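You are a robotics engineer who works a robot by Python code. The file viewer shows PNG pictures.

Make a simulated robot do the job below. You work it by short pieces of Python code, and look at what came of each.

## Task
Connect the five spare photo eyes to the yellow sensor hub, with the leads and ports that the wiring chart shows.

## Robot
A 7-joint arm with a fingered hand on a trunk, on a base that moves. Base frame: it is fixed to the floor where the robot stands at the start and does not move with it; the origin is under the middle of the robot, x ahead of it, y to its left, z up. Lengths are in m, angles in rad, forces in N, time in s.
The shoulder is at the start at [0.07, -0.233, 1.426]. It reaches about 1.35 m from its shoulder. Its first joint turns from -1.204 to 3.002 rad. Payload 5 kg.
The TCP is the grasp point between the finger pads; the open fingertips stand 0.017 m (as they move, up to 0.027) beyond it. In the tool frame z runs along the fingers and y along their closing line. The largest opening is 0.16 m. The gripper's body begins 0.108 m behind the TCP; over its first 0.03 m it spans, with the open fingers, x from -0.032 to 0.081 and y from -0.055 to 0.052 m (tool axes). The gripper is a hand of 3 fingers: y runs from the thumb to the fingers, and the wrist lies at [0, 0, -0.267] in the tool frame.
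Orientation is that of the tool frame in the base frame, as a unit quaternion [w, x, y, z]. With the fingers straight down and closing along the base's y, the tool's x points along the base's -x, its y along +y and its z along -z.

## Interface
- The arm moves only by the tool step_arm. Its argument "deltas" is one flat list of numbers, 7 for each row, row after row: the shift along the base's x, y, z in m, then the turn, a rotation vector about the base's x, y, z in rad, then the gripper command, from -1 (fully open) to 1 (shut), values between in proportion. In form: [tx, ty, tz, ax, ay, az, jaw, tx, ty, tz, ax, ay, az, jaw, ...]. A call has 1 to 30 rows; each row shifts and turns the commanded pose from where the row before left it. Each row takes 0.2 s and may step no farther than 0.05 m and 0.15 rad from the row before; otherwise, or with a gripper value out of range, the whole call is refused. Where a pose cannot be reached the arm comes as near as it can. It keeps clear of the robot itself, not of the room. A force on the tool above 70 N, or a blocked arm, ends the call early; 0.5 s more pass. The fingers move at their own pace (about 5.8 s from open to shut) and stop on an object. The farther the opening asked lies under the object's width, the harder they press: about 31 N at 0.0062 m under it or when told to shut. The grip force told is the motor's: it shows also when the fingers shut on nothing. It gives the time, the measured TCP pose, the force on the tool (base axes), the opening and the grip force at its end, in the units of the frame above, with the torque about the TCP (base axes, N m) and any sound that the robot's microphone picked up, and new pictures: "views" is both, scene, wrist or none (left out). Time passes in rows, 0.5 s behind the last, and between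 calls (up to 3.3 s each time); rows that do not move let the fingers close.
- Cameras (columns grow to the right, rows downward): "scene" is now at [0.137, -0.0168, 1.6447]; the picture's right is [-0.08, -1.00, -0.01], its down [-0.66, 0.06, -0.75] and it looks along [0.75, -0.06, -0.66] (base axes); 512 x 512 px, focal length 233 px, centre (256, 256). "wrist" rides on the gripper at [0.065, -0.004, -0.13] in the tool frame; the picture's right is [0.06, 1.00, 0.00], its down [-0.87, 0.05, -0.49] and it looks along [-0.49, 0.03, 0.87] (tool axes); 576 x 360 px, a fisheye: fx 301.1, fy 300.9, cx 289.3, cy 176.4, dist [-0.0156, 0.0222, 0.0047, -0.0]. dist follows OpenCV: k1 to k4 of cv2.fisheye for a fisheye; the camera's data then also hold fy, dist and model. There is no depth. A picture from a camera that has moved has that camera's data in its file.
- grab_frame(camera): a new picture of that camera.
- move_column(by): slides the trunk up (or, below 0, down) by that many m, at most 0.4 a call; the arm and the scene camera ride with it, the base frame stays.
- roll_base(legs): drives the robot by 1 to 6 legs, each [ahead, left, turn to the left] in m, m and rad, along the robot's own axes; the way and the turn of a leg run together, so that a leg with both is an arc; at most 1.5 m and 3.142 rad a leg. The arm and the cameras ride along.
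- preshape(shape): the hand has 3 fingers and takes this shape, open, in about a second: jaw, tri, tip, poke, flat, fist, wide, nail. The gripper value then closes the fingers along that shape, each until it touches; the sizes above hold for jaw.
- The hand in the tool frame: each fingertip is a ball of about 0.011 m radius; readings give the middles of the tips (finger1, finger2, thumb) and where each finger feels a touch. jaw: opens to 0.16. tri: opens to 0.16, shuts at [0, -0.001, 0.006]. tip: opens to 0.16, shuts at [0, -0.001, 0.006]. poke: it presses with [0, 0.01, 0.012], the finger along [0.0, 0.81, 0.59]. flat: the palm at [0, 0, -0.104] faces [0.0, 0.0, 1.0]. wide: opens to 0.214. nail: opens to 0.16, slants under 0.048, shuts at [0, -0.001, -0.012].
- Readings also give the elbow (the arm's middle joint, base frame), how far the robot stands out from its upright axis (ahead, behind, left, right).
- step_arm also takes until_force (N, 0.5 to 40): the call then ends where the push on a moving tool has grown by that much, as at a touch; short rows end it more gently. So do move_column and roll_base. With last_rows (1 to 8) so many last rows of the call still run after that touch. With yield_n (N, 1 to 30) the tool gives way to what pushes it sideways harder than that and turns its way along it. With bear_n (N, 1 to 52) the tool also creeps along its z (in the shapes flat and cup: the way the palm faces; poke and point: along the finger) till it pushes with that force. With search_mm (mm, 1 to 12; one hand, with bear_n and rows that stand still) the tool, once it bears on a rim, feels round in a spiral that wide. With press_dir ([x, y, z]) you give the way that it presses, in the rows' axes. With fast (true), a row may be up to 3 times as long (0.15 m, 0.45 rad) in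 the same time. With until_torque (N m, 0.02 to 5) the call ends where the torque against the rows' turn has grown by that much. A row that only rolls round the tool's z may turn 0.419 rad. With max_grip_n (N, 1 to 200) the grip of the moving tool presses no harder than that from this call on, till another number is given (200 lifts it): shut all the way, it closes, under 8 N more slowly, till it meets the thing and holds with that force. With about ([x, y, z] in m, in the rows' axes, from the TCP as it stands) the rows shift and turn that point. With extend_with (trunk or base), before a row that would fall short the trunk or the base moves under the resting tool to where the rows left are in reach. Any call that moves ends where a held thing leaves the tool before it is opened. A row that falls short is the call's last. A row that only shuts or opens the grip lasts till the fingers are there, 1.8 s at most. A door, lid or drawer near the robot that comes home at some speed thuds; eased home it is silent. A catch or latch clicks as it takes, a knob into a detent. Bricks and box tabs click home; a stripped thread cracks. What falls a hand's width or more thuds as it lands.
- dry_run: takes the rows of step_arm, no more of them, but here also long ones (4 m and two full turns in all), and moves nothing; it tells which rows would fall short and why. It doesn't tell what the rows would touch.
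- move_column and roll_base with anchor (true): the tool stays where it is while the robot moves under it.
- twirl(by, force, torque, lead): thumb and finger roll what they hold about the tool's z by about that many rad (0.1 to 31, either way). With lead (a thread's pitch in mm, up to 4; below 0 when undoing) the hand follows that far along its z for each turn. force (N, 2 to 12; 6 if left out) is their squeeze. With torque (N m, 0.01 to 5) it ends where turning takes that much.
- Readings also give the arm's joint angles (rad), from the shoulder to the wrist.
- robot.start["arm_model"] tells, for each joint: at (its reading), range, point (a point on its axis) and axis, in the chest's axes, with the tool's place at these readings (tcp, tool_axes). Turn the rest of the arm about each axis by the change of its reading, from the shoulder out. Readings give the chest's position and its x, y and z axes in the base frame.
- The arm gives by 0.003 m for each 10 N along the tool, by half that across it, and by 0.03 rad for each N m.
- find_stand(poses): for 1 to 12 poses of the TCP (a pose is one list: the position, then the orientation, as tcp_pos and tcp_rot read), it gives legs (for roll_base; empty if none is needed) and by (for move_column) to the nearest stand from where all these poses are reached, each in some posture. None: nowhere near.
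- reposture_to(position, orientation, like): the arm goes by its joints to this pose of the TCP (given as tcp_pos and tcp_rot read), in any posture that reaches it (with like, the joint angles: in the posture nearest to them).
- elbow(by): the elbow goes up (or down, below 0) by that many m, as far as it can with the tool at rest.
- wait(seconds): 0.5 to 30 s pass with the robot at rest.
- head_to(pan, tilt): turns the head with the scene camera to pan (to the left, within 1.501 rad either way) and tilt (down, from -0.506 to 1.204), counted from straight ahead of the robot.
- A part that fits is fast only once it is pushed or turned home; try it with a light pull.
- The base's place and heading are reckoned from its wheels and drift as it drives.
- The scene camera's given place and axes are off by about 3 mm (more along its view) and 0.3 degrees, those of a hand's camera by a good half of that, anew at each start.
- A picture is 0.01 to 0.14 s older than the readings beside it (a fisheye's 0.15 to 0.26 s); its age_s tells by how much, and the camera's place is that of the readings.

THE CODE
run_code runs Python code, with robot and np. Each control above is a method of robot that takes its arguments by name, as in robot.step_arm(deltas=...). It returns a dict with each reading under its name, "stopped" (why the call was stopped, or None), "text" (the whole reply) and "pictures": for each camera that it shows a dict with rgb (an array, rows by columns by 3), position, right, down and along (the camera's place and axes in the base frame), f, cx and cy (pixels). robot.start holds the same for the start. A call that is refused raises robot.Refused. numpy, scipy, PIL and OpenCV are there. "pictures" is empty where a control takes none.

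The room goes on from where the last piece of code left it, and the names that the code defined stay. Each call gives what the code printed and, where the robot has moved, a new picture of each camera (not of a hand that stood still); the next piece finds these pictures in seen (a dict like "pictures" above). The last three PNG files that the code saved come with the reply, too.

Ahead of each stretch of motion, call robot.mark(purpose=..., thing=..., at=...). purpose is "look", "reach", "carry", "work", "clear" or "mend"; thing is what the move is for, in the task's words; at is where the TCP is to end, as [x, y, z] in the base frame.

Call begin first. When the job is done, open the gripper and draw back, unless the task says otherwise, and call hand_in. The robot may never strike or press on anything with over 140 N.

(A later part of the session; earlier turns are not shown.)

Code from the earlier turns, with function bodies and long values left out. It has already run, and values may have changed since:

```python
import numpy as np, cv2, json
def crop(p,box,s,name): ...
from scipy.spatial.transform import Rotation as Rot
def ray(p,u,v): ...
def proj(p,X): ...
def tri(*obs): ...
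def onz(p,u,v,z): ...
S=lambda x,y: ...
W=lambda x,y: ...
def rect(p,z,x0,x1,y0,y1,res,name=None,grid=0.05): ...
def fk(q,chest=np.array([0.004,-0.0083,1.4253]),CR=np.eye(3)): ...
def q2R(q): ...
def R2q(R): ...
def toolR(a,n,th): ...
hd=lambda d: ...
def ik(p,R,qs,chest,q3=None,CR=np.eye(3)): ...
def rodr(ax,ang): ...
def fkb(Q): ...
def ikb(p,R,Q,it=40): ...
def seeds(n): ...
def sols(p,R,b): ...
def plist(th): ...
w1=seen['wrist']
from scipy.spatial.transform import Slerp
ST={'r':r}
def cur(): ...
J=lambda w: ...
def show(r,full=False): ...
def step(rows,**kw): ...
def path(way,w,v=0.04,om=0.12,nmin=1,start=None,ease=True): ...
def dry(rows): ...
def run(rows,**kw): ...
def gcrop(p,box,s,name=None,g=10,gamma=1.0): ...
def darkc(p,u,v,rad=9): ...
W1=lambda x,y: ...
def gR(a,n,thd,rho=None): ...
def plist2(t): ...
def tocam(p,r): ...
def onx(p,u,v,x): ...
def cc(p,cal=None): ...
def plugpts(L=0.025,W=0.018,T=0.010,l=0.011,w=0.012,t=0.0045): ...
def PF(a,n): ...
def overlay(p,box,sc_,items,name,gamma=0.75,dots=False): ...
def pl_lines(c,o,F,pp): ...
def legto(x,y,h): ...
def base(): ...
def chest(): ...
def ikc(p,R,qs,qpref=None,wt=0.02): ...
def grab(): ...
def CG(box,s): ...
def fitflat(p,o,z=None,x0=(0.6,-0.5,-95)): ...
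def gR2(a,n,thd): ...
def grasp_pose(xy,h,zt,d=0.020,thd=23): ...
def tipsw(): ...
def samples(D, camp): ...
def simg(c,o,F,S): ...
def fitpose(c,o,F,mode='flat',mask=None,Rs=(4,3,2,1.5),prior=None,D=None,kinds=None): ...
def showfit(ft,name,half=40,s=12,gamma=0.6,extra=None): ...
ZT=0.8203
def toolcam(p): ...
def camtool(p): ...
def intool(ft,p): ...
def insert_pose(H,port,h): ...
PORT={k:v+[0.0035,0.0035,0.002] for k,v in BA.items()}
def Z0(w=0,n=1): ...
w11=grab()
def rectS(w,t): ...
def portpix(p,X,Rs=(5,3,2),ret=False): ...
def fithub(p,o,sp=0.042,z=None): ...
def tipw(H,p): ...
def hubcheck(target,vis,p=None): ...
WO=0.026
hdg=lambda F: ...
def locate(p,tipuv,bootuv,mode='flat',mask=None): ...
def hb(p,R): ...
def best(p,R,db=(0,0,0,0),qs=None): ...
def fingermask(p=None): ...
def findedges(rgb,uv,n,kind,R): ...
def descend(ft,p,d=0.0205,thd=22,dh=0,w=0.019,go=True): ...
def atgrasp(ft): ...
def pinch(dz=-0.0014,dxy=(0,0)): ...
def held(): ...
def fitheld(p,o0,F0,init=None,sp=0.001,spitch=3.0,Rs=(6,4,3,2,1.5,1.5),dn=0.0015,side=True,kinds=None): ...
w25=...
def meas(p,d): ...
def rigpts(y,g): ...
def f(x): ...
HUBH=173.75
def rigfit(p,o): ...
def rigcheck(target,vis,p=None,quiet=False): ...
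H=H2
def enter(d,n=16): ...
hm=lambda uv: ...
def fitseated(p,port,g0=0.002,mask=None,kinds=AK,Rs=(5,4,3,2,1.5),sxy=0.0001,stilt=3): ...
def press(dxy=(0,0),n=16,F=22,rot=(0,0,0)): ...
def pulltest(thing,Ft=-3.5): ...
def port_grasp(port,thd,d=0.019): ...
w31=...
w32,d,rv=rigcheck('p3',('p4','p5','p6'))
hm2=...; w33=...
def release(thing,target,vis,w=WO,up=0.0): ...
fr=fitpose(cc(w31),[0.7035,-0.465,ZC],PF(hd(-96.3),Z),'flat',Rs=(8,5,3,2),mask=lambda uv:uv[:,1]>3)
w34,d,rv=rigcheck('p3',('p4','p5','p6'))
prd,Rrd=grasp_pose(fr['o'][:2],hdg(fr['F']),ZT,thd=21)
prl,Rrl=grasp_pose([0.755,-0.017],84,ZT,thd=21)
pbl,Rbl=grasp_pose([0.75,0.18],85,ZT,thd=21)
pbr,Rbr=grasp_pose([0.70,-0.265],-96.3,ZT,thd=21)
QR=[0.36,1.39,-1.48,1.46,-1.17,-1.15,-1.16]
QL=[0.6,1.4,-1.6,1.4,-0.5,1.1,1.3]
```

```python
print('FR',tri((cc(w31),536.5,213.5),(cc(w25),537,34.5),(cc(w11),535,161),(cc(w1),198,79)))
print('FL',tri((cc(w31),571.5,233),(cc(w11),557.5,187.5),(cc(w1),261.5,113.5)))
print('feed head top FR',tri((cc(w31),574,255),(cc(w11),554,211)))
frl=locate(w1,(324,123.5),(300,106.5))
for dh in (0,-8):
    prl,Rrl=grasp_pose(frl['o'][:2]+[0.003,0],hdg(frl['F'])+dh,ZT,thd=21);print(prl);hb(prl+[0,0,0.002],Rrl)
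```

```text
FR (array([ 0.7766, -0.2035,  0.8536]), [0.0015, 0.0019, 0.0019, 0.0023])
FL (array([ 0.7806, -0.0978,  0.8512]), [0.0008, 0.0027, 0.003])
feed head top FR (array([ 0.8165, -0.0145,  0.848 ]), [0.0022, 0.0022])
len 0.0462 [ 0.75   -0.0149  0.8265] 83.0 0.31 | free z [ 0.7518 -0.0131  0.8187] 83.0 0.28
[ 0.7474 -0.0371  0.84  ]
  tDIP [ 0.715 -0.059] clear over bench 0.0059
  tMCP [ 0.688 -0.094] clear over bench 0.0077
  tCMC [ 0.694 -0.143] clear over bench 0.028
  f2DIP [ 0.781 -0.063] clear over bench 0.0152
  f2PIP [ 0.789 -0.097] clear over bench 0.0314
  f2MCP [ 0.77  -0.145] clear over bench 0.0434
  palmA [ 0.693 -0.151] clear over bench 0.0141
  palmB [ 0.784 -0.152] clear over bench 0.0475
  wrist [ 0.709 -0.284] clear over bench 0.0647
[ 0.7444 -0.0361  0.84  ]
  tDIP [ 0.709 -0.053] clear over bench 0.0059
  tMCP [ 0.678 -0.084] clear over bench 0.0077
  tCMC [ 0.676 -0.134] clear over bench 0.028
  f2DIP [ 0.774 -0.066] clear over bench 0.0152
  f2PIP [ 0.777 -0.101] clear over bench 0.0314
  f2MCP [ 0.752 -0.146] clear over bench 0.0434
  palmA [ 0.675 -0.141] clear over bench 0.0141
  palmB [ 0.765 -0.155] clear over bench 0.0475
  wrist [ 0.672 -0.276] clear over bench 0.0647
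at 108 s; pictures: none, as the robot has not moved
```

```python
p,R=cur()
pg,Rg=grasp_pose(frl['o'][:2]+[0.003,0],hdg(frl['F'])-6,ZT,d=0.021,thd=23)
pre=pg+[0,0,0.035]
mid=Slerp([0,1],Rot.from_matrix([R,Rg]))([0.85]).as_matrix()[0]
rows=path([(p+[-0.045,0.004,0.022],R),([0.742,-0.11,0.915],mid),(pre,Rg)],WO,v=0.032)
t=dry(np.r_[rows,[[0,0,-0.036,0,0,0,J(WO)]]]);print(len(rows),t)
if 'every row' in t:
    robot.mark(purpose='reach',thing='red lead, first plug',at=pg.tolist())
    r=run(np.r_[rows,Z0(WO)]);show(r)
    w36=grab();ft=fitpose(cc(w36),frl['o']+[0.003,0,0],frl['F'],'flat',Rs=(8,5,3,2,1.5),mask=fingermask());print(ft['o'],hdg(ft['F']),ft['rms'])
    f2=fitpose(cc(w36),ft['o'],ft['F'],'flatz',Rs=(2,1.5),mask=fingermask());print(f2['o'],hdg(f2['F']),f2['rms']);showfit(f2,'a.png')
```

```text
20 every row is in reach
fingertips at the last pose, as now bent (base frame): [[0.764, -0.027, 0.863], [0.773, -0.04, 0.838], [0.724, -0.03, 0.835]]
t: 112.4; stopped: None; tcp_pos: [0.7441, -0.0361, 0.8823]; tcp_rot: [-0.251, 0.551, 0.622, 0.496]; wrist_force: [-0.6, 0.3, -0.8]; moment: [-0.01, 0.04, 0.01]; width: 0.0275; finger_force: 0.0; joint angles: [0.932, 1.466, -2.185, 1.773, 0.379, 0.723, 1.941]; elbow: [0.5158, -0.4044, 1.4571]; fingertips: [[0.0147, 0.0224, 0.006], [-0.0148, 0.0236, 0.0061], [0.0003, -0.0255, 0.0033]]; joints allow a turn about the tool's z of: [1.047, -4.887]
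[ 0.7589 -0.0114  0.8265] 83.01608913382395 0.42
[ 0.7601 -0.0095  0.8234] 82.99196204619093 0.35
at 112 s; pictures: scene, wrist, a.png
```

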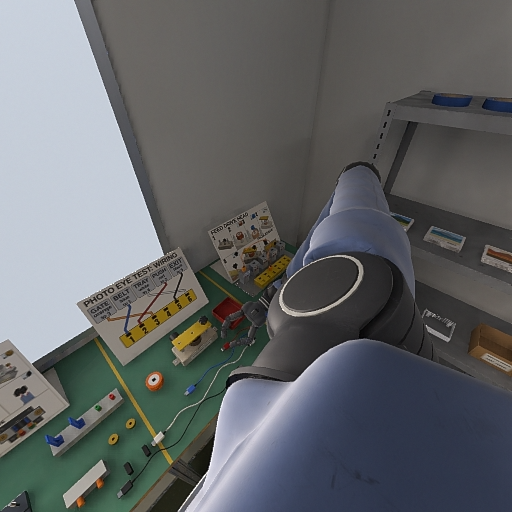

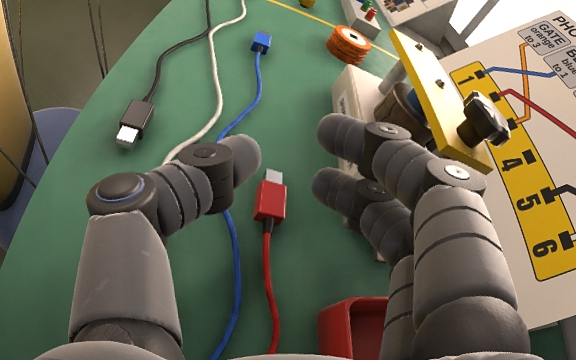

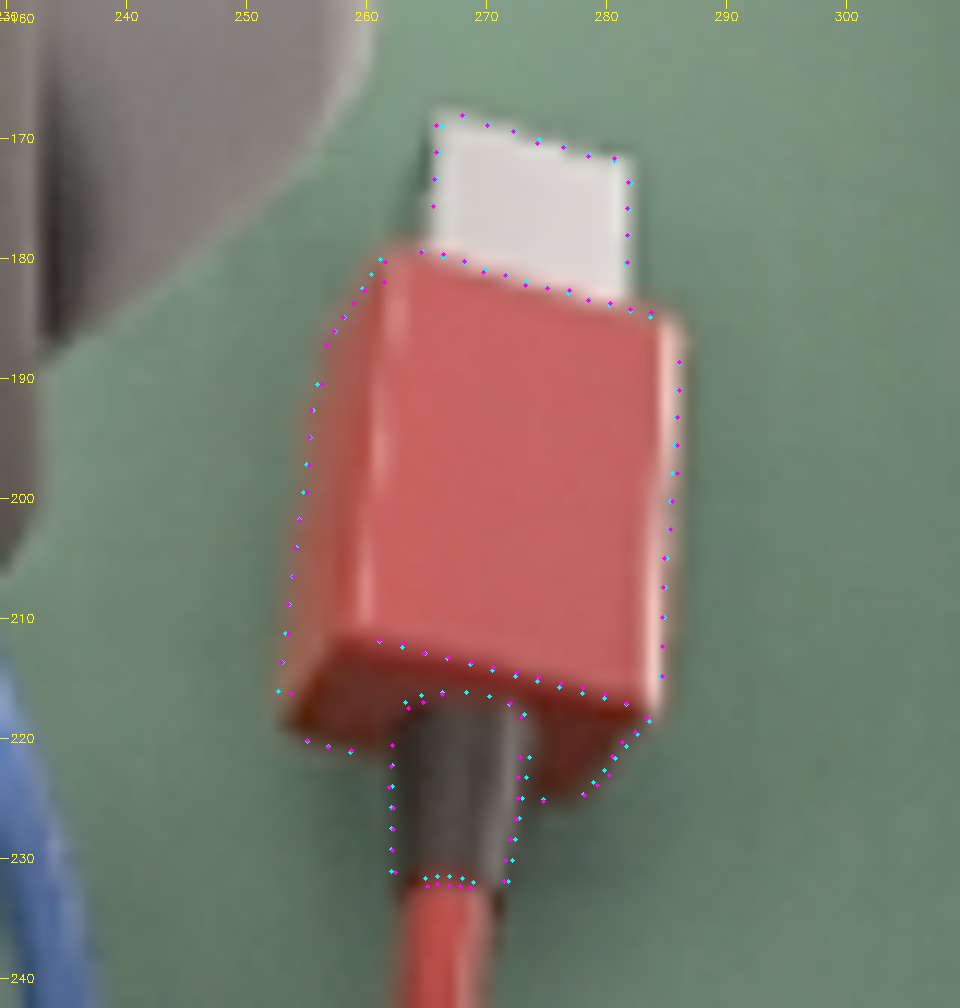

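```python
print('tray corner',onz(cc(w36),326,305,0.851))
def descend(ft,p,d=0.021,thd=21,dh=0,w=0.019,go=True):
    zt=ft['o'][2]-0.0064;h=hdg(ft['F'])
    pg,Rg=grasp_pose((ft['o']-d*hd(h)+d*hd(h+dh))[:2],h+dh,zt,d=d,thd=thd)
    rows=path([(pg+[0,0,0.017],Rg),(pg+[0,0,0.007],Rg)],w,v=0.005,start=camtool(p),ease=False)
    rows=np.r_[rows,[[0,0,-0.001,0,0,0,J(w)]]*12]
    t=dry(rows)
    if 'every row' not in t or not go: print(t);return None
    r=step(rows,until_force=4);show(r);return r
f2['o']=(f2['o']+ft['o'])/2
if descend(f2,w36,thd=23,dh=-6): w37,ft,o0,F0=atgrasp(f2)
```

```text
tray corner [ 0.776  -0.0965  0.851 ]
t: 115.8; stopped: stopped in row 15: the force on the tool changed by as much as was asked; the commanded pose now lies on the row's line, as far along as the tool got; tcp_pos: [0.7534, -0.0341, 0.8413]; tcp_rot: [-0.248, 0.552, 0.623, 0.495]; wrist_force: [-0.7, -0.8, 3.1]; moment: [-0.03, 0.04, 0.04]; width: 0.0179; finger_force: 0.0; joint angles: [0.831, 1.396, -2.124, 1.695, 0.436, 0.721, 1.965]; elbow: [0.5372, -0.3963, 1.4226]; fingertips: [[0.0149, 0.0199, 0.0053], [-0.015, 0.0202, 0.0054], [-0.0004, -0.0209, 0.0047]]; touch: [None, None, [-0.0129, -0.0616, -0.0502]]; joints allow a turn about the tool's z of: [1.047, -5.061]; stopped in row 15: the force on the tool changed by as much as was asked; the commanded pose now lies on the row's line, as far along as the tool got
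[ 0.7602 -0.012   0.8262] 83.3 0.38 tips in plug frame [[-11.5, 11.8, 33.6], [-23.6, 21.6, 8.1], [-18.8, -21.8, 6.9]]
at 116 s; pictures: scene, wrist, a.png
```

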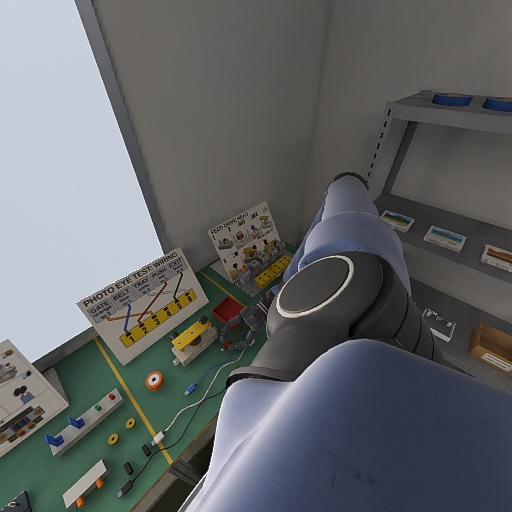

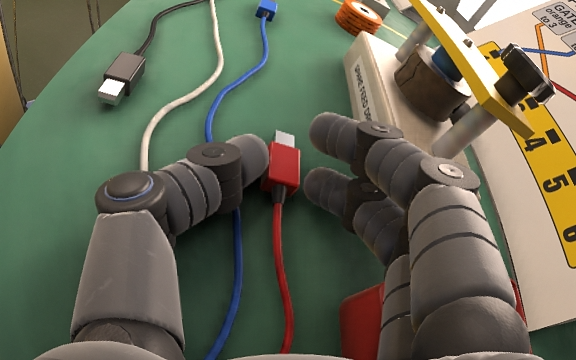

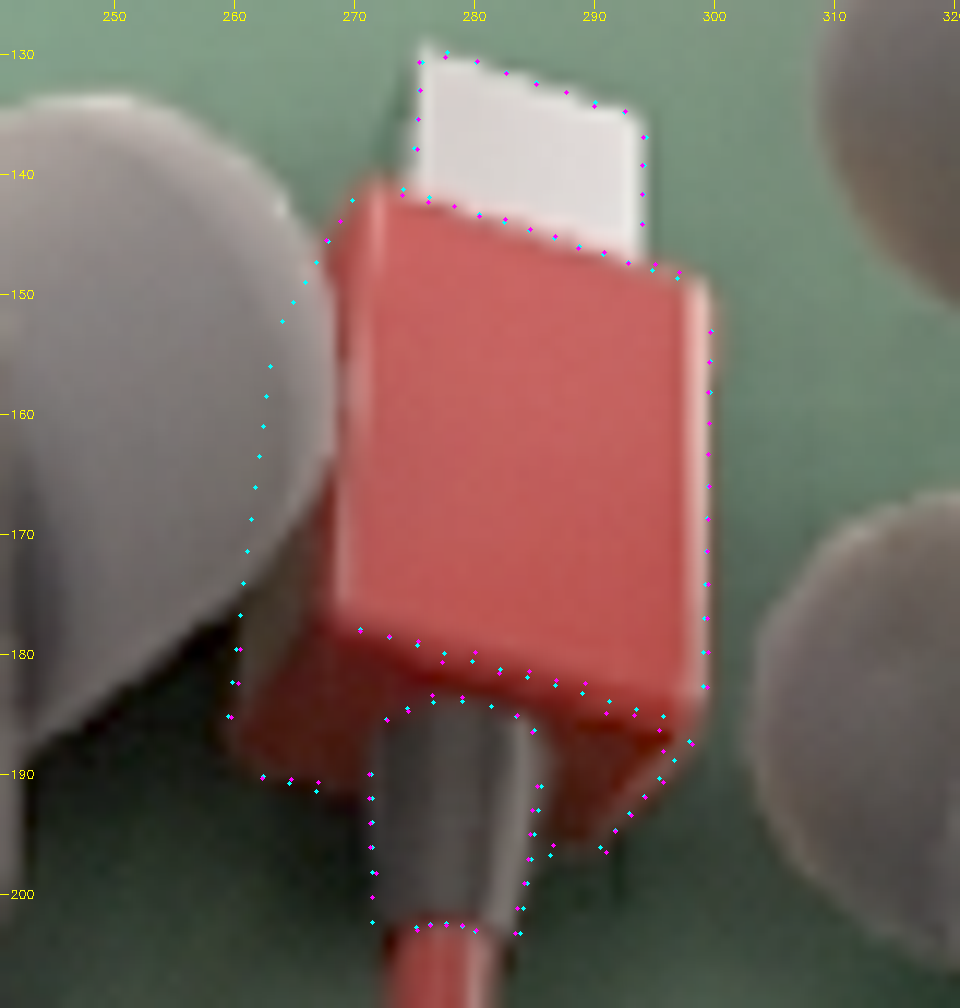

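```python
r=pinch(-0.0007,0.001*hd(83)[:2])
if held():
    robot.mark(purpose='carry',thing='red lead, first plug, to hub port 2',at=[0.83,-0.44,0.89])
    r=step([[0,0,0.004,0,0,0,1],[0,0,0.008,0,0,0,1],[-0.002,-0.002,0.012,0,0,0,1],[-0.003,-0.004,0.012,0,0,0,1]]);show(r)
    F1=F0@Rot.from_rotvec([0,0,np.radians(6)]).as_matrix();o1=o0+F0@[-0.021,0,0]-F1@[-0.020,0,0]
    w38=grab();H=fitheld(w38,o1,F1);showfit(H,'a.png');o0,F0=o1,F1
```

```text
[0.6, 0.0, 1.2] 17.8 [[0.0149, -0.0008, 0.0028], [-0.0149, 0.0191, 0.0055], [0.0005, -0.0121, 0.0031]]
t: 118.5; stopped: None; tcp_pos: [0.7532, -0.0331, 0.8401]; tcp_rot: [-0.247, 0.551, 0.625, 0.495]; wrist_force: [-0.2, 0.6, 1.8]; moment: [-0.08, -0.06, 0.01]; width: 0.0059; finger_force: 31.3; joint angles: [0.827, 1.393, -2.124, 1.693, 0.442, 0.719, 1.962]; elbow: [0.5386, -0.3939, 1.4213]; mean force: [-0.3, 0.55, 1.73]; fingertips: [[0.0146, -0.0016, 0.0016], [-0.015, 0.0202, 0.0062], [0.0, -0.0108, 0.0031]]; touch: [None, [-0.0123, 0.0126, 0.0059], [0.0001, -0.0039, 0.0044]]; joints allow a turn about the tool's z of: [1.047, -5.061]
t: 119.8; stopped: None; tcp_pos: [0.7484, -0.038, 0.8755]; tcp_rot: [-0.248, 0.551, 0.624, 0.495]; wrist_force: [0.2, 0.7, -0.4]; moment: [0.01, 0.02, -0.02]; width: 0.0057; finger_force: 14.0; joint angles: [0.859, 1.466, -2.105, 1.761, 0.365, 0.724, 1.932]; elbow: [0.5134, -0.4066, 1.452]; fingertips: [[0.0149, -0.001, 0.003], [-0.015, 0.0202, 0.0062], [-0.0003, -0.0117, 0.0027]]; touch: [None, [-0.0126, 0.0138, 0.0044], [-0.0014, -0.0035, 0.0051]]; joints allow a turn about the tool's z of: [1.047, -4.887]
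rms 0.46 51 roll,pitch,yaw [-5.8 -1.1 -7.9] rear shift [-0.1  5.2  3.8] tip [0.0017 0.0023 0.0353]
 fingertips in plug frame [[-11.2, -14.5, 21.9], [-21.7, 16.8, 5.6], [-18.0, -18.3, 5.1]]
at 120 s; pictures: scene, wrist, a.png
```

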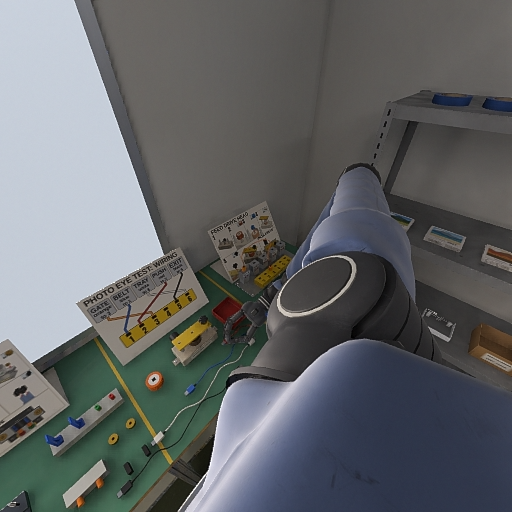

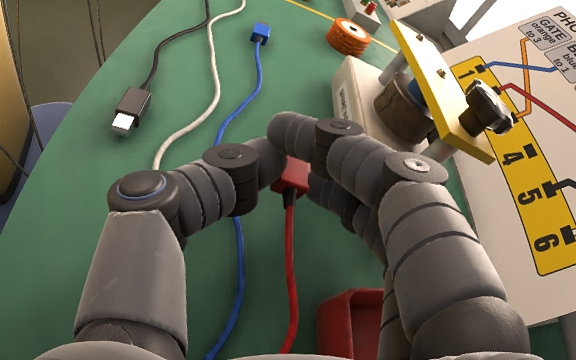

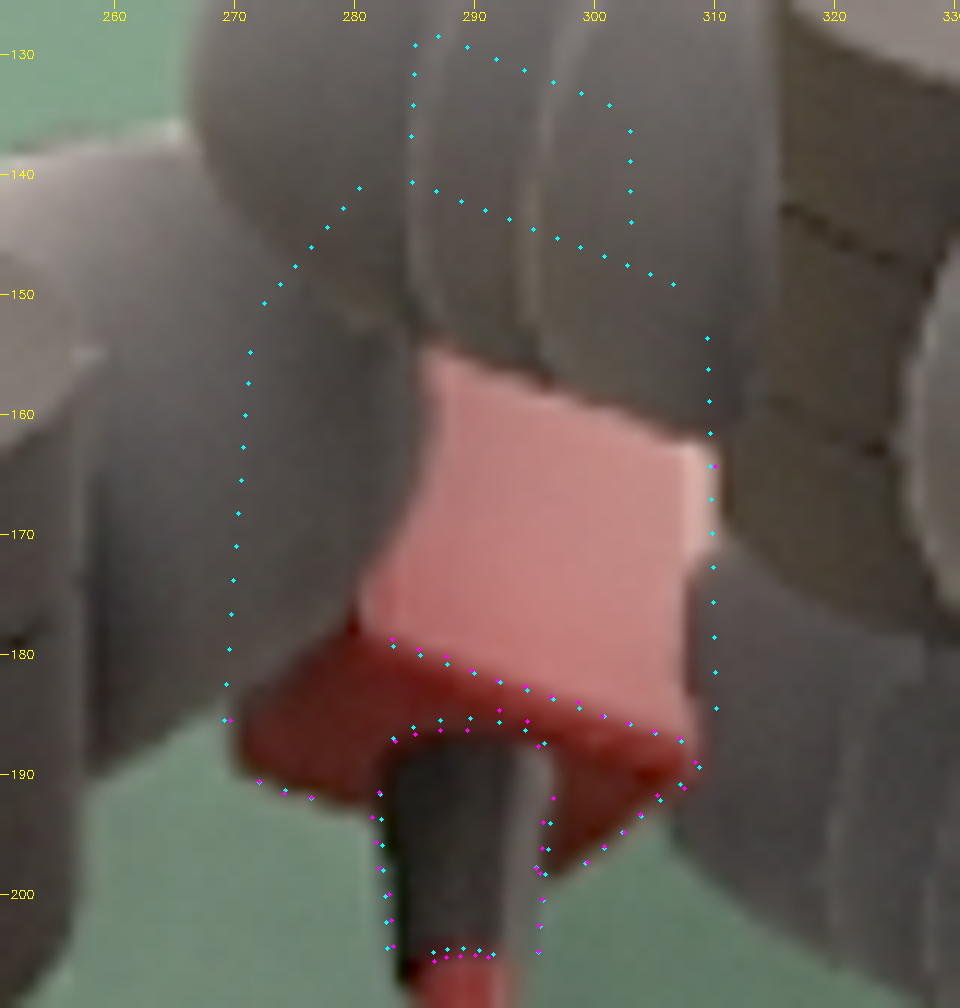

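```python
def sl(R0,R1,t): return Slerp([0,1],Rot.from_matrix([R0,R1]))([t]).as_matrix()[0]
def scn(name='c.png',box=(170,200,330,370),s=6):
    p=robot.grab_frame(camera='scene')['pictures']['scene'];gcrop(p,box,s,name,g=20,gamma=0.7);return p
ph,Rh=insert_pose(H,PORT['p2'],0.045);ph=ph+0.015*hd(HUBH)
p,R=cur()
rows=path([([0.68,-0.24,0.96],sl(R,Rh,0.7)),([0.72,-0.41,0.955],Rh),(ph,Rh)],0,v=0.032,om=0.12)
t=dry(np.r_[rows,[[0.015,0,-0.062,0,0,0,1]]]);print(len(rows),t)
if 'every row' in t:
    r=run(np.r_[rows,Z0()]);show(r);w39=grab()
    H2=fitheld(w39,o0,F0,init=(H['o'],H['F']));showfit(H2,'a.png');gcrop(w39,(0,0,576,360),2,'b.png',g=50);s3=scn()
```

```text
23 every row is in reach
fingertips at the last pose, as now bent (base frame): [[0.819, -0.446, 0.862], [0.838, -0.417, 0.872], [0.835, -0.452, 0.868]]
t: 125.0; stopped: None; tcp_pos: [0.815, -0.4428, 0.9318]; tcp_rot: [0.22, -0.165, 0.96, 0.044]; wrist_force: [0.7, -0.4, 0.3]; moment: [-0.02, 0.04, 0.03]; width: 0.002; finger_force: 14.1; joint angles: [0.932, 1.798, -1.784, 1.674, -0.29, 0.188, -0.25]; elbow: [0.3821, -0.4261, 1.5789]; fingertips: [[0.0153, -0.0028, 0.0042], [-0.0152, 0.0199, 0.0075], [0.0003, -0.0122, 0.0038]]; touch: [None, [-0.0114, 0.0133, 0.0064], [0.0006, -0.0047, 0.0047]]; joints allow a turn about the tool's z of: [3.316, -2.793]
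rms 0.48 52 roll,pitch,yaw [-15.6   2.9  -8.2] rear shift [1.6 5.7 1.3] tip [-0.0016  0.0009  0.0387]
 fingertips in plug frame [[-12.9, -20.8, 20.9], [-22.7, 14.4, 10.1], [-18.8, -20.7, 4.2]]
at 125 s; pictures: scene, wrist, a.png, b.png, c.png
```

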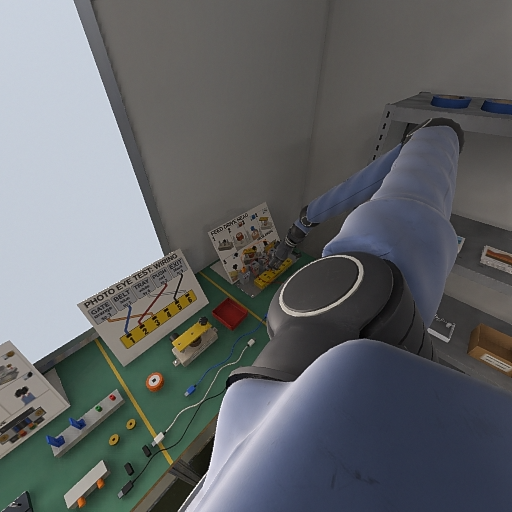

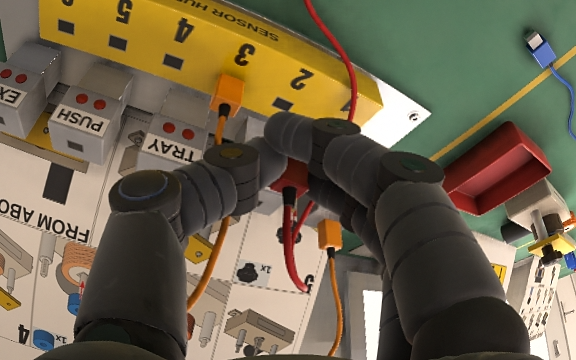

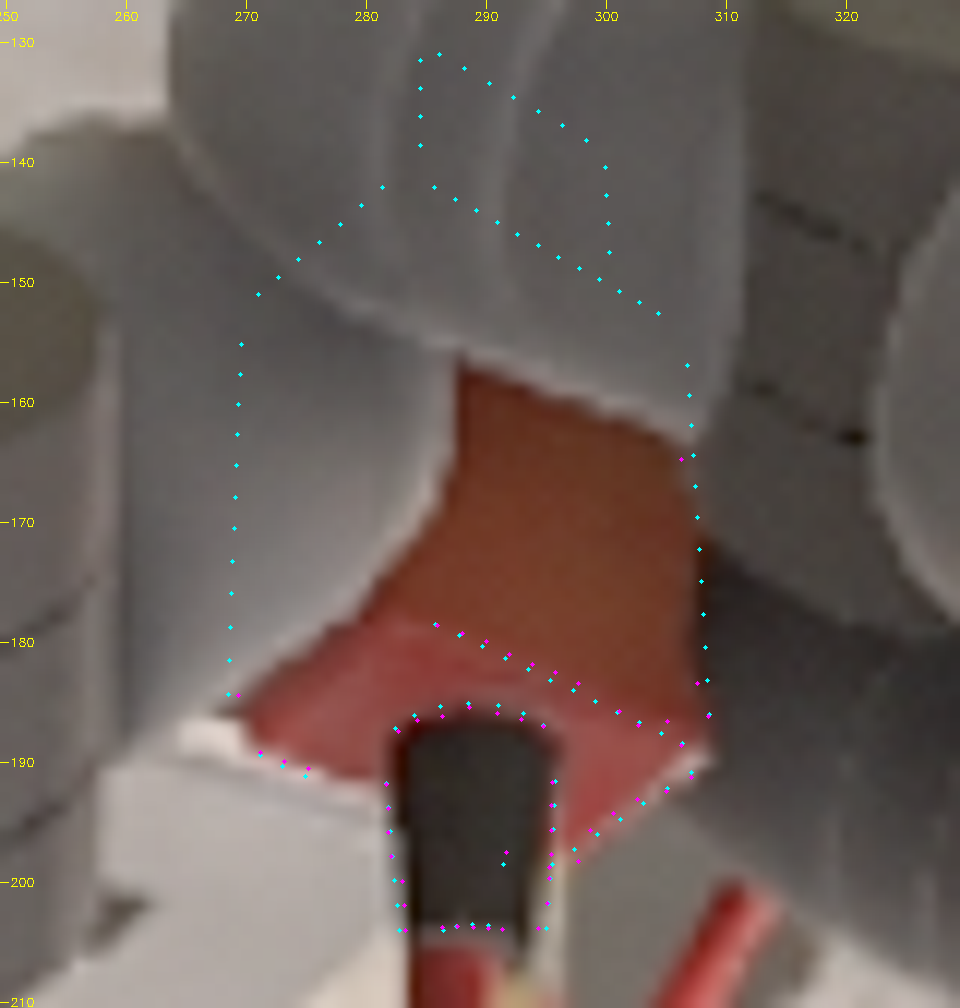

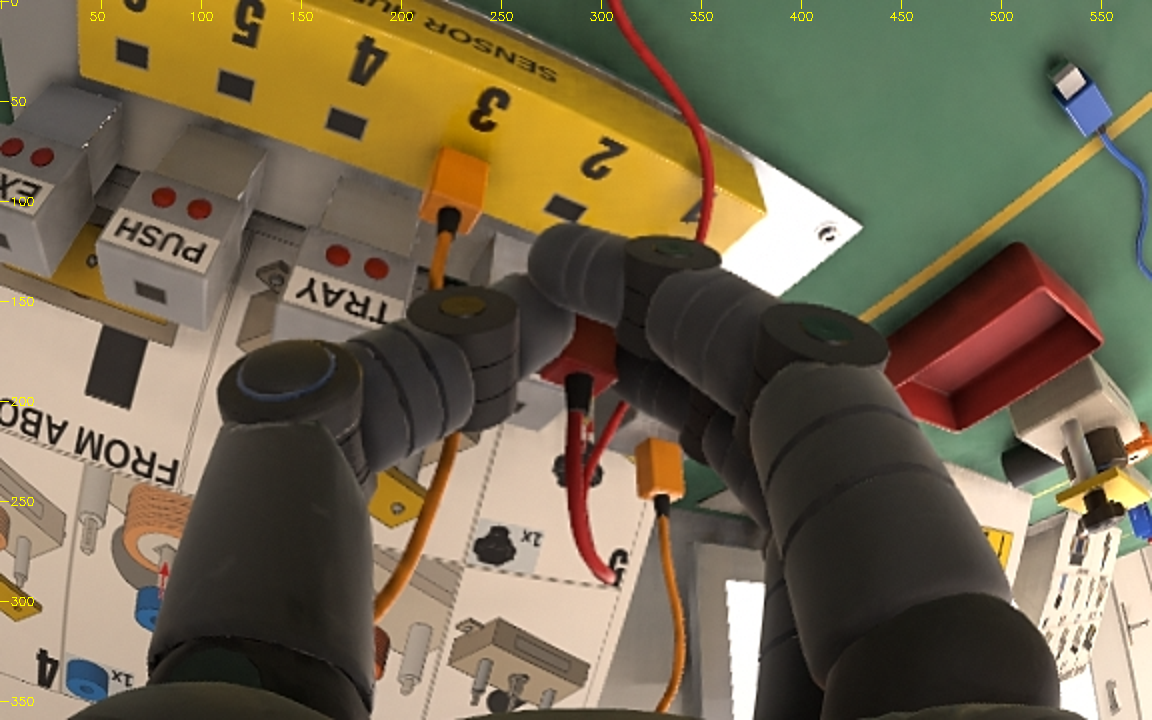

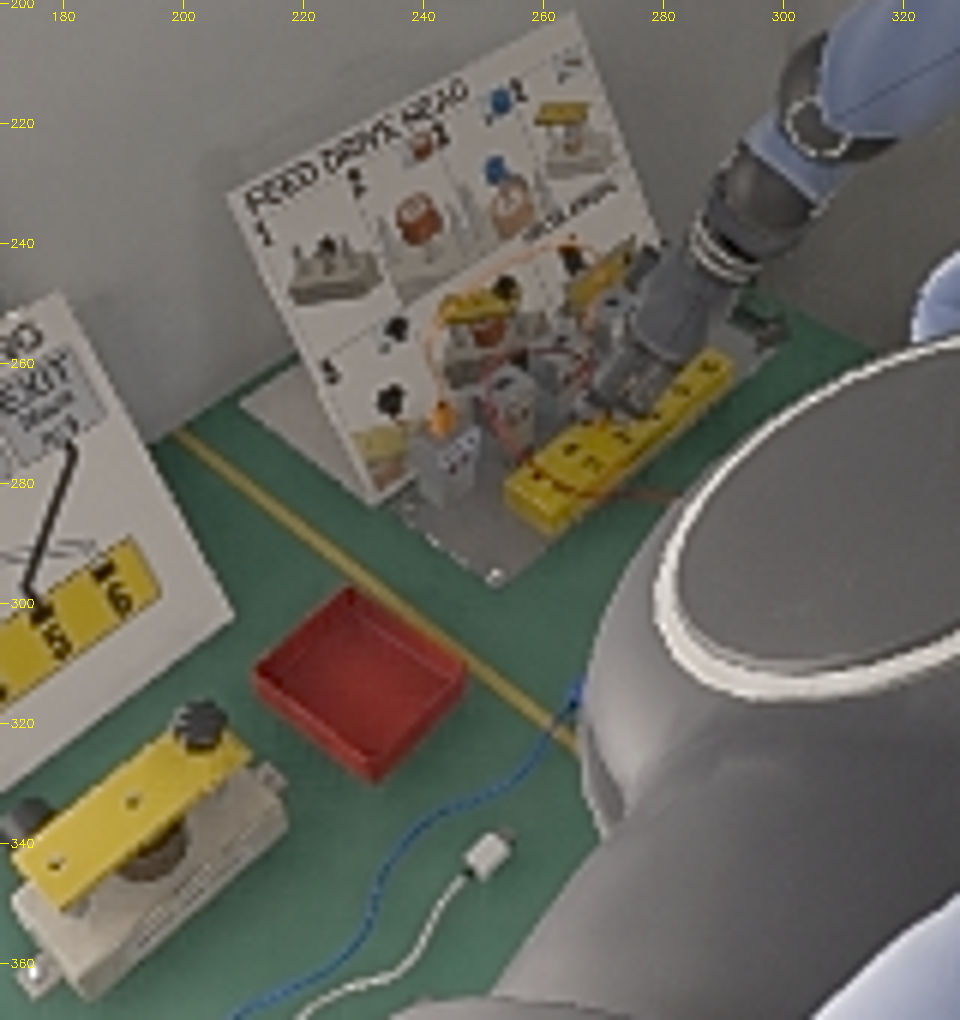

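```python
NK=('sil','boot','arc','carc')
Ha=fitheld(w39,o0,F0,init=(H['o'],H['F']),side=False,kinds=NK,Rs=(3,2,1.5),dn=0.0025,sp=0.0006)
Hb=fitheld(w39,o0,F0,init=(H['o'],H['F']),side=False,Rs=(3,2,1.5),dn=0.0025,sp=0.0006)
showfit(Ha,'a.png');H=Ha
_,d,rv=rigcheck('p2',('p4','p5','p6','PUSH'),w39)
f1=fitseated(w39,PORT['p3'],0,stilt=1);f1=fitseated(w39,PORT['GATE'],0,stilt=1)
gcrop(w39,(255,145,325,220),15,'b.png',gamma=0.6);
```

```text
rms 0.45 37 roll,pitch,yaw [-8.3 -0.2 -5.4] rear shift [1.1 5.6 2.2] tip [-0.0003  0.0036  0.0375]
 fingertips in plug frame [[-12.0, -18.3, 21.9], [-21.1, 15.7, 7.1], [-18.8, -20.1, 5.7]]
rms 0.45 46 roll,pitch,yaw [-10.1   0.8  -5.4] rear shift [0.9 5.5 2.4] tip [-0.0007  0.0033  0.0375]
 fingertips in plug frame [[-12.3, -18.9, 21.4], [-21.0, 15.6, 7.5], [-18.8, -20.1, 4.9]]
rig [  0.8373  -0.4974   0.8565 173.8472] 0.15 ['p4', 'p5', 'p6', 'PUSH'] tip-port mm [-13.8   2.4  42.7] rot [ 2.6 -0.7 -2.5]
gap mm 0.3 pinch off xy [-0.8  0.7] roll,pitch,yaw [ 0.3  2.7 -1.6] rms 0.42 92
gap mm -0.9 pinch off xy [-0.3  0.4] roll,pitch,yaw [ 0.   0.8 -0.9] rms 0.38 88
at 125 s; pictures: a.png, b.png
```

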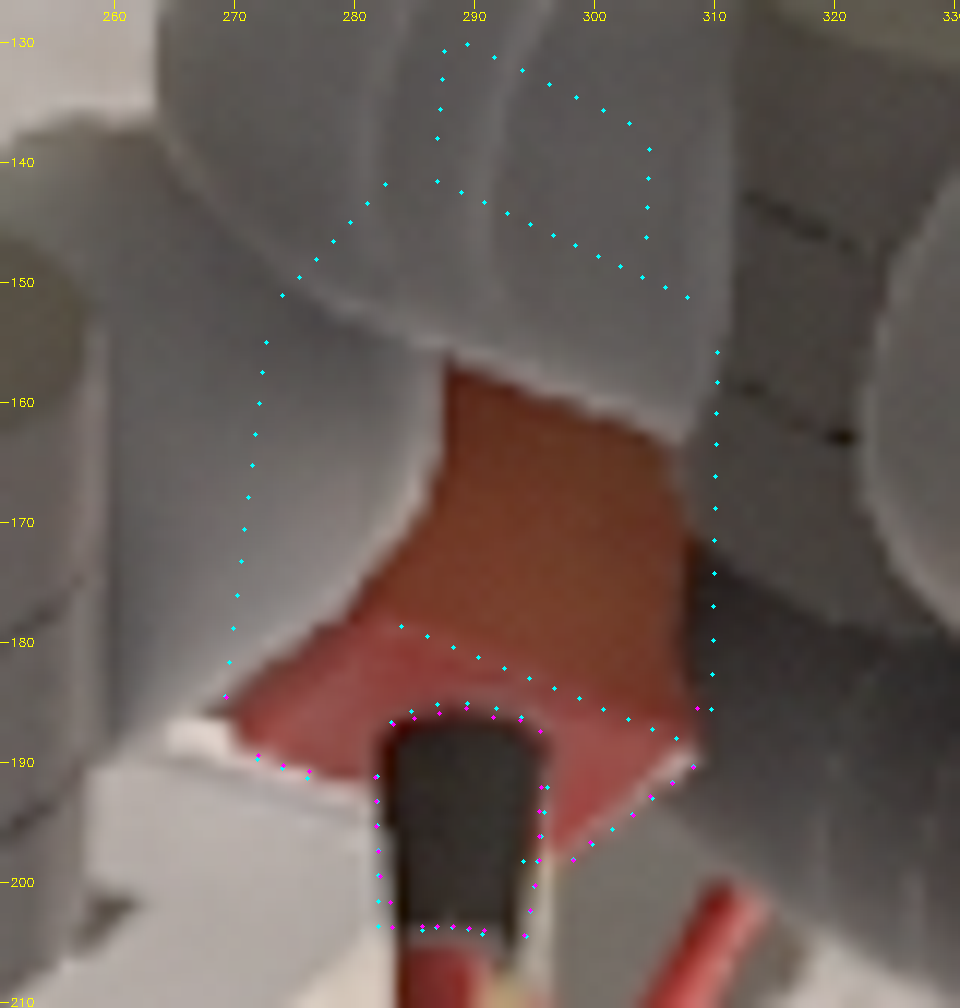

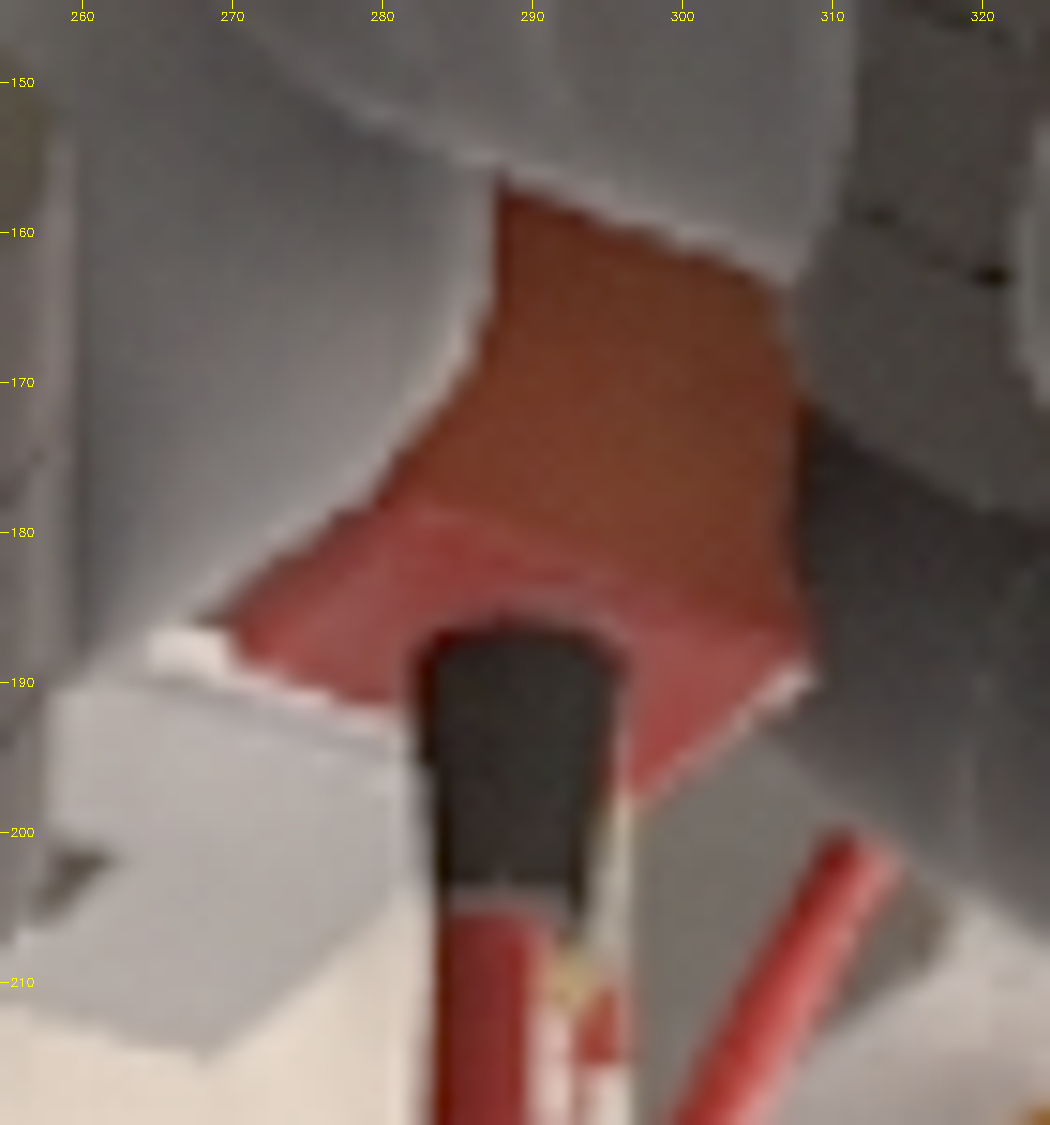

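```python
def avgH(*Hs):
    F=Hs[0]['F'];rv=np.mean([Rot.from_matrix(F.T@h['F']).as_rotvec() for h in Hs],0)
    return dict(o=np.mean([h['o'] for h in Hs],0),F=F@Rot.from_rotvec(rv).as_matrix())
H=avgH(Ha,Hb,H2,fitheld(w38,o0,F0))
def hover(target,p,h=0.004,off=(0,0)):
    ph,Rh=insert_pose(H,PORT[target]+[off[0],off[1],0],h)
    r=run(np.r_[path([(ph+[0,0,0.012],Rh),(ph,Rh)],0,v=0.011,start=camtool(p)),Z0()]);show(r);return r
r=hover('p2',w39)
w40,d,rv=rigcheck('p2',('p4','p5','p6','PUSH'))
Ha=fitheld(w40,o0,F0,init=(H['o'],H['F']),side=False,Rs=(3,2,1.5),dn=0.0025,sp=0.0006);showfit(Ha,'a.png');
```

```text
rms 0.47 51 roll,pitch,yaw [-5.5 -1.8 -8. ] rear shift [-0.3  5.2  4. ] tip [0.0023 0.0024 0.0349]
 fingertips in plug frame [[-9.5, -15.7, 20.7], [-20.5, 17.0, 4.4], [-16.6, -18.6, 4.7]]
t: 126.2; stopped: None; tcp_pos: [0.8292, -0.443, 0.8945]; tcp_rot: [0.206, -0.199, 0.957, 0.043]; wrist_force: [-0.9, 0.2, 3.0]; moment: [-0.07, -0.03, 0.01]; width: 0.0024; finger_force: 14.1; joint angles: [0.902, 1.721, -1.789, 1.595, -0.281, 0.209, -0.305]; elbow: [0.4146, -0.425, 1.5564]; fingertips: [[0.0153, -0.0028, 0.0042], [-0.0152, 0.0199, 0.0075], [0.0003, -0.0122, 0.0038]]; touch: [None, [-0.0118, 0.0134, 0.0063], [-0.0002, -0.005, 0.0047]]; joints allow a turn about the tool's z of: [3.316, -2.618]
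rig [  0.8373  -0.4964   0.8567 173.937 ] 0.19 ['p4', 'p5', 'p6', 'PUSH'] tip-port mm [-0.8 -0.3  3.5] rot [-0.1  0.1 -0.3]
rms 0.52 49 roll,pitch,yaw [-10.7   2.7  -7.6] rear shift [0.8 5.4 2.3] tip [-0.0013  0.0013  0.0376]
 fingertips in plug frame [[-12.3, -18.6, 21.8], [-21.7, 15.7, 8.0], [-18.2, -19.8, 5.1]]
at 126 s; pictures: scene, wrist, a.png
```

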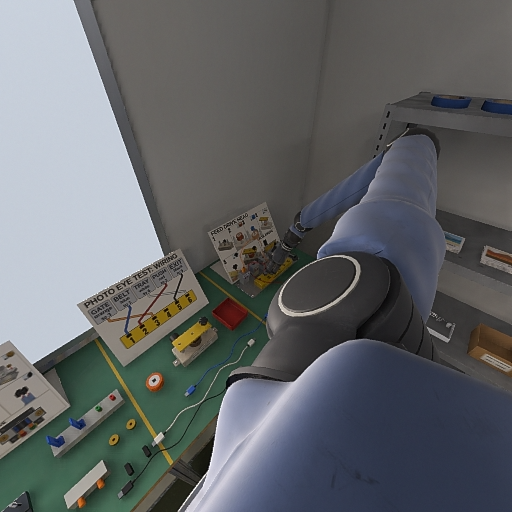

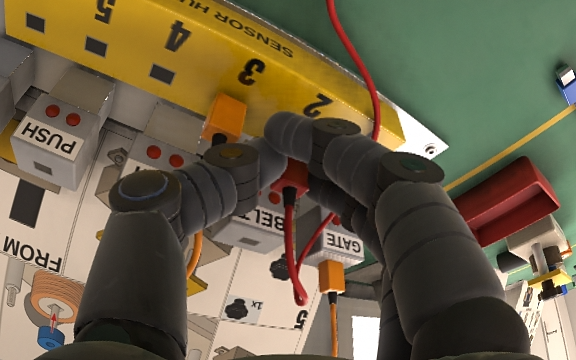

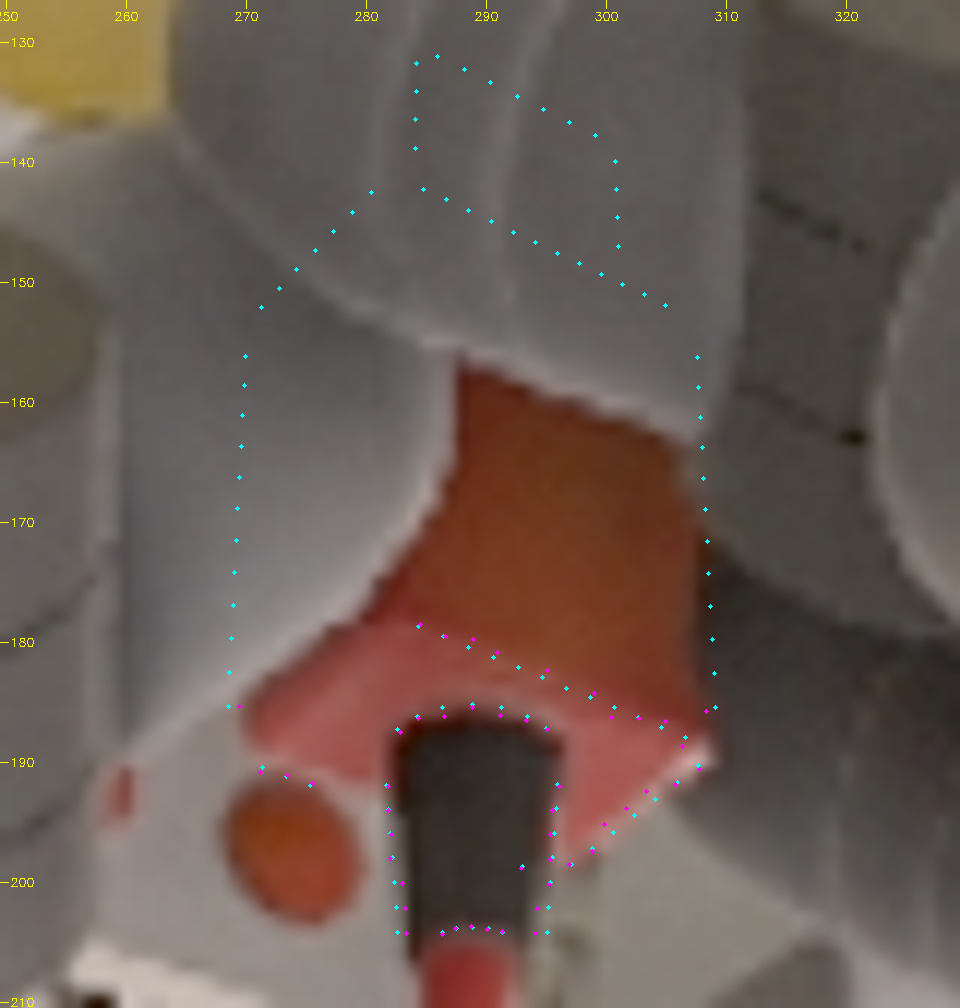

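```python
H=avgH(H,Ha);w40,d,rv=rigcheck('p2',('p4','p5','p6','PUSH'),w40)
robot.mark(purpose='work',thing='red lead, plug into hub port 2',at=(cur()[0]-d+[0,0,-0.012]).tolist())
r=enter(d,13)
w41,d,rv=rigcheck('p2',('p4','p5','p6','PUSH'))
f1=fitseated(w41,PORT['p2'],0.012+d[2],hm);f2=fitseated(w41,PORT['p2'],0.012+d[2],hm,sxy=0.003);showfit(f1,'a.png');
```

```text
rig [  0.8373  -0.4964   0.8567 173.9324] 0.19 ['p4', 'p5', 'p6', 'PUSH'] tip-port mm [ 0.  -0.7  3.6] rot [-0.5 -1.  -0.7]
t: 129.6; stopped: stopped in row 14: the force on the tool changed by as much as was asked; the commanded pose now lies on the row's line, as far along as the tool got; tcp_pos: [0.8301, -0.4425, 0.8853]; tcp_rot: [0.209, -0.198, 0.957, 0.039]; wrist_force: [-0.5, 0.9, 0.2]; moment: [-0.08, -0.03, -0.11]; width: 0.0017; finger_force: 31.0; joint angles: [0.892, 1.709, -1.799, 1.59, -0.255, 0.195, -0.298]; elbow: [0.4218, -0.4273, 1.5494]; fingertips: [[0.0155, -0.003, 0.0029], [-0.0152, 0.0199, 0.0075], [-0.0005, -0.0102, 0.0031]]; touch: [None, [-0.0122, 0.0127, 0.0067], [0.0011, -0.0054, 0.0041]]; joints allow a turn about the tool's z of: [3.316, -2.618]; stopped in row 14: the force on the tool changed by as much as was asked; the commanded pose now lies on the row's line, as far along as the tool got
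rig [  0.8365  -0.4977   0.8563 173.7136] 0.14 ['p4', 'p5', 'p6', 'PUSH'] tip-port mm [ 1.3  0.1 -6. ] rot [-0.7 -1.3 -0.9]
gap mm 7.5 pinch off xy [-1.2  0.6] roll,pitch,yaw [-1.   2.8 -0.9] rms 0.49 48
gap mm 4.3 pinch off xy [3.  2.9] roll,pitch,yaw [3.4 2.  0.1] rms 0.49 49
at 130 s; pictures: scene, wrist, a.png
```

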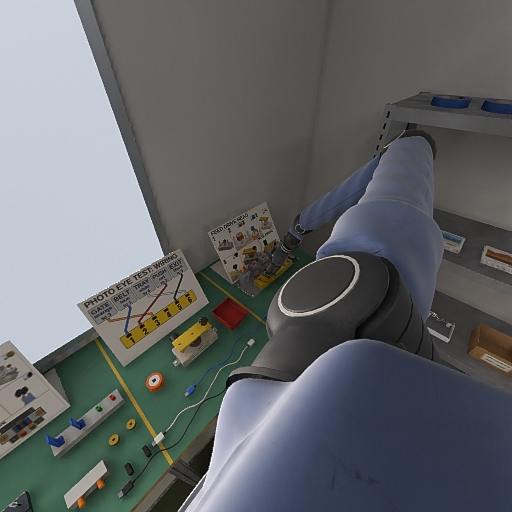

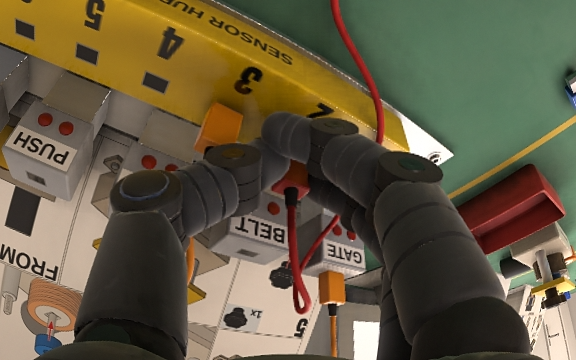

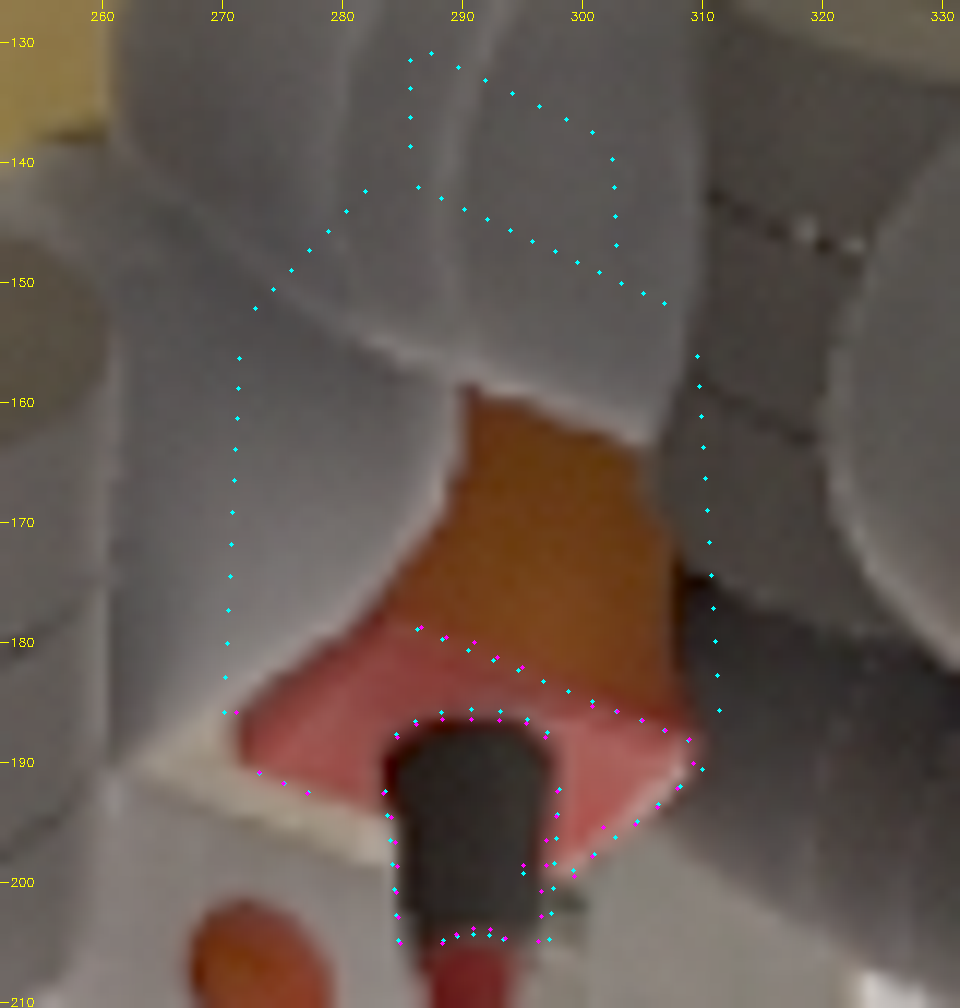

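```python
def pivot(deg,xdeg=0,dz=-0.004,dxy=(0,0),grip=12):
    p,R=cur();tp=np.array(ST['r']['fingertips']);ab=R@((tp[1]+tp[2])/2)
    rv=np.radians(deg)*hd(HUBH-90)+np.radians(xdeg)*hd(HUBH-180);n=max(3,int(np.ceil(np.linalg.norm(rv)/0.04)))
    rows=[[dxy[0],dxy[1],dz/2,0,0,0,1]]+[[0,0,dz/2/n,*(rv/n),1]]*n
    r=step(rows,about=ab.tolist(),max_grip_n=grip,until_force=15);show(r);return r
r=pivot(13,-3,dz=-0.005)
w42,d,rv=rigcheck('p2',('p4','p5','p6','PUSH'))
f1=fitseated(w42,PORT['p2'],0.004,hm2);showfit(f1,'a.png');
a,B=intool(f1,w42);print((1e3*(np.array(r['fingertips'])-a)@B).round(1).tolist())
```

```text
t: 134.9; stopped: None; tcp_pos: [0.831, -0.4422, 0.8863]; tcp_rot: [0.095, -0.193, 0.975, 0.05]; wrist_force: [-0.8, 3.0, 8.8]; moment: [-0.18, -0.21, -0.16]; width: 0.0016; finger_force: 12.7; joint angles: [0.92, 1.644, -1.674, 1.522, -0.642, 0.195, -0.312]; elbow: [0.4509, -0.4229, 1.5314]; fingertips: [[0.0151, -0.0016, 0.0037], [-0.0143, 0.0219, 0.0083], [-0.0004, -0.0115, 0.0036]]; touch: [None, [-0.0114, 0.0138, 0.0054], [0.0006, -0.0044, 0.0044]]; joints allow a turn about the tool's z of: [3.316, -2.618]
rig [  0.8357  -0.4974   0.8567 174.0383] 0.24 ['p4', 'p5', 'p6', 'PUSH'] tip-port mm [-6.1 -0.3 -7.5] rot [-2.2 11.9 -1.1]
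gap mm 5.3 pinch off xy [0.4 2.3] roll,pitch,yaw [-1.3 -0.2 -5.3] rms 0.49 53
[[-15.0, -19.0, 22.7], [-21.2, 15.8, 8.8], [-17.5, -20.3, 4.5]]
at 135 s; pictures: scene, wrist, a.png
```

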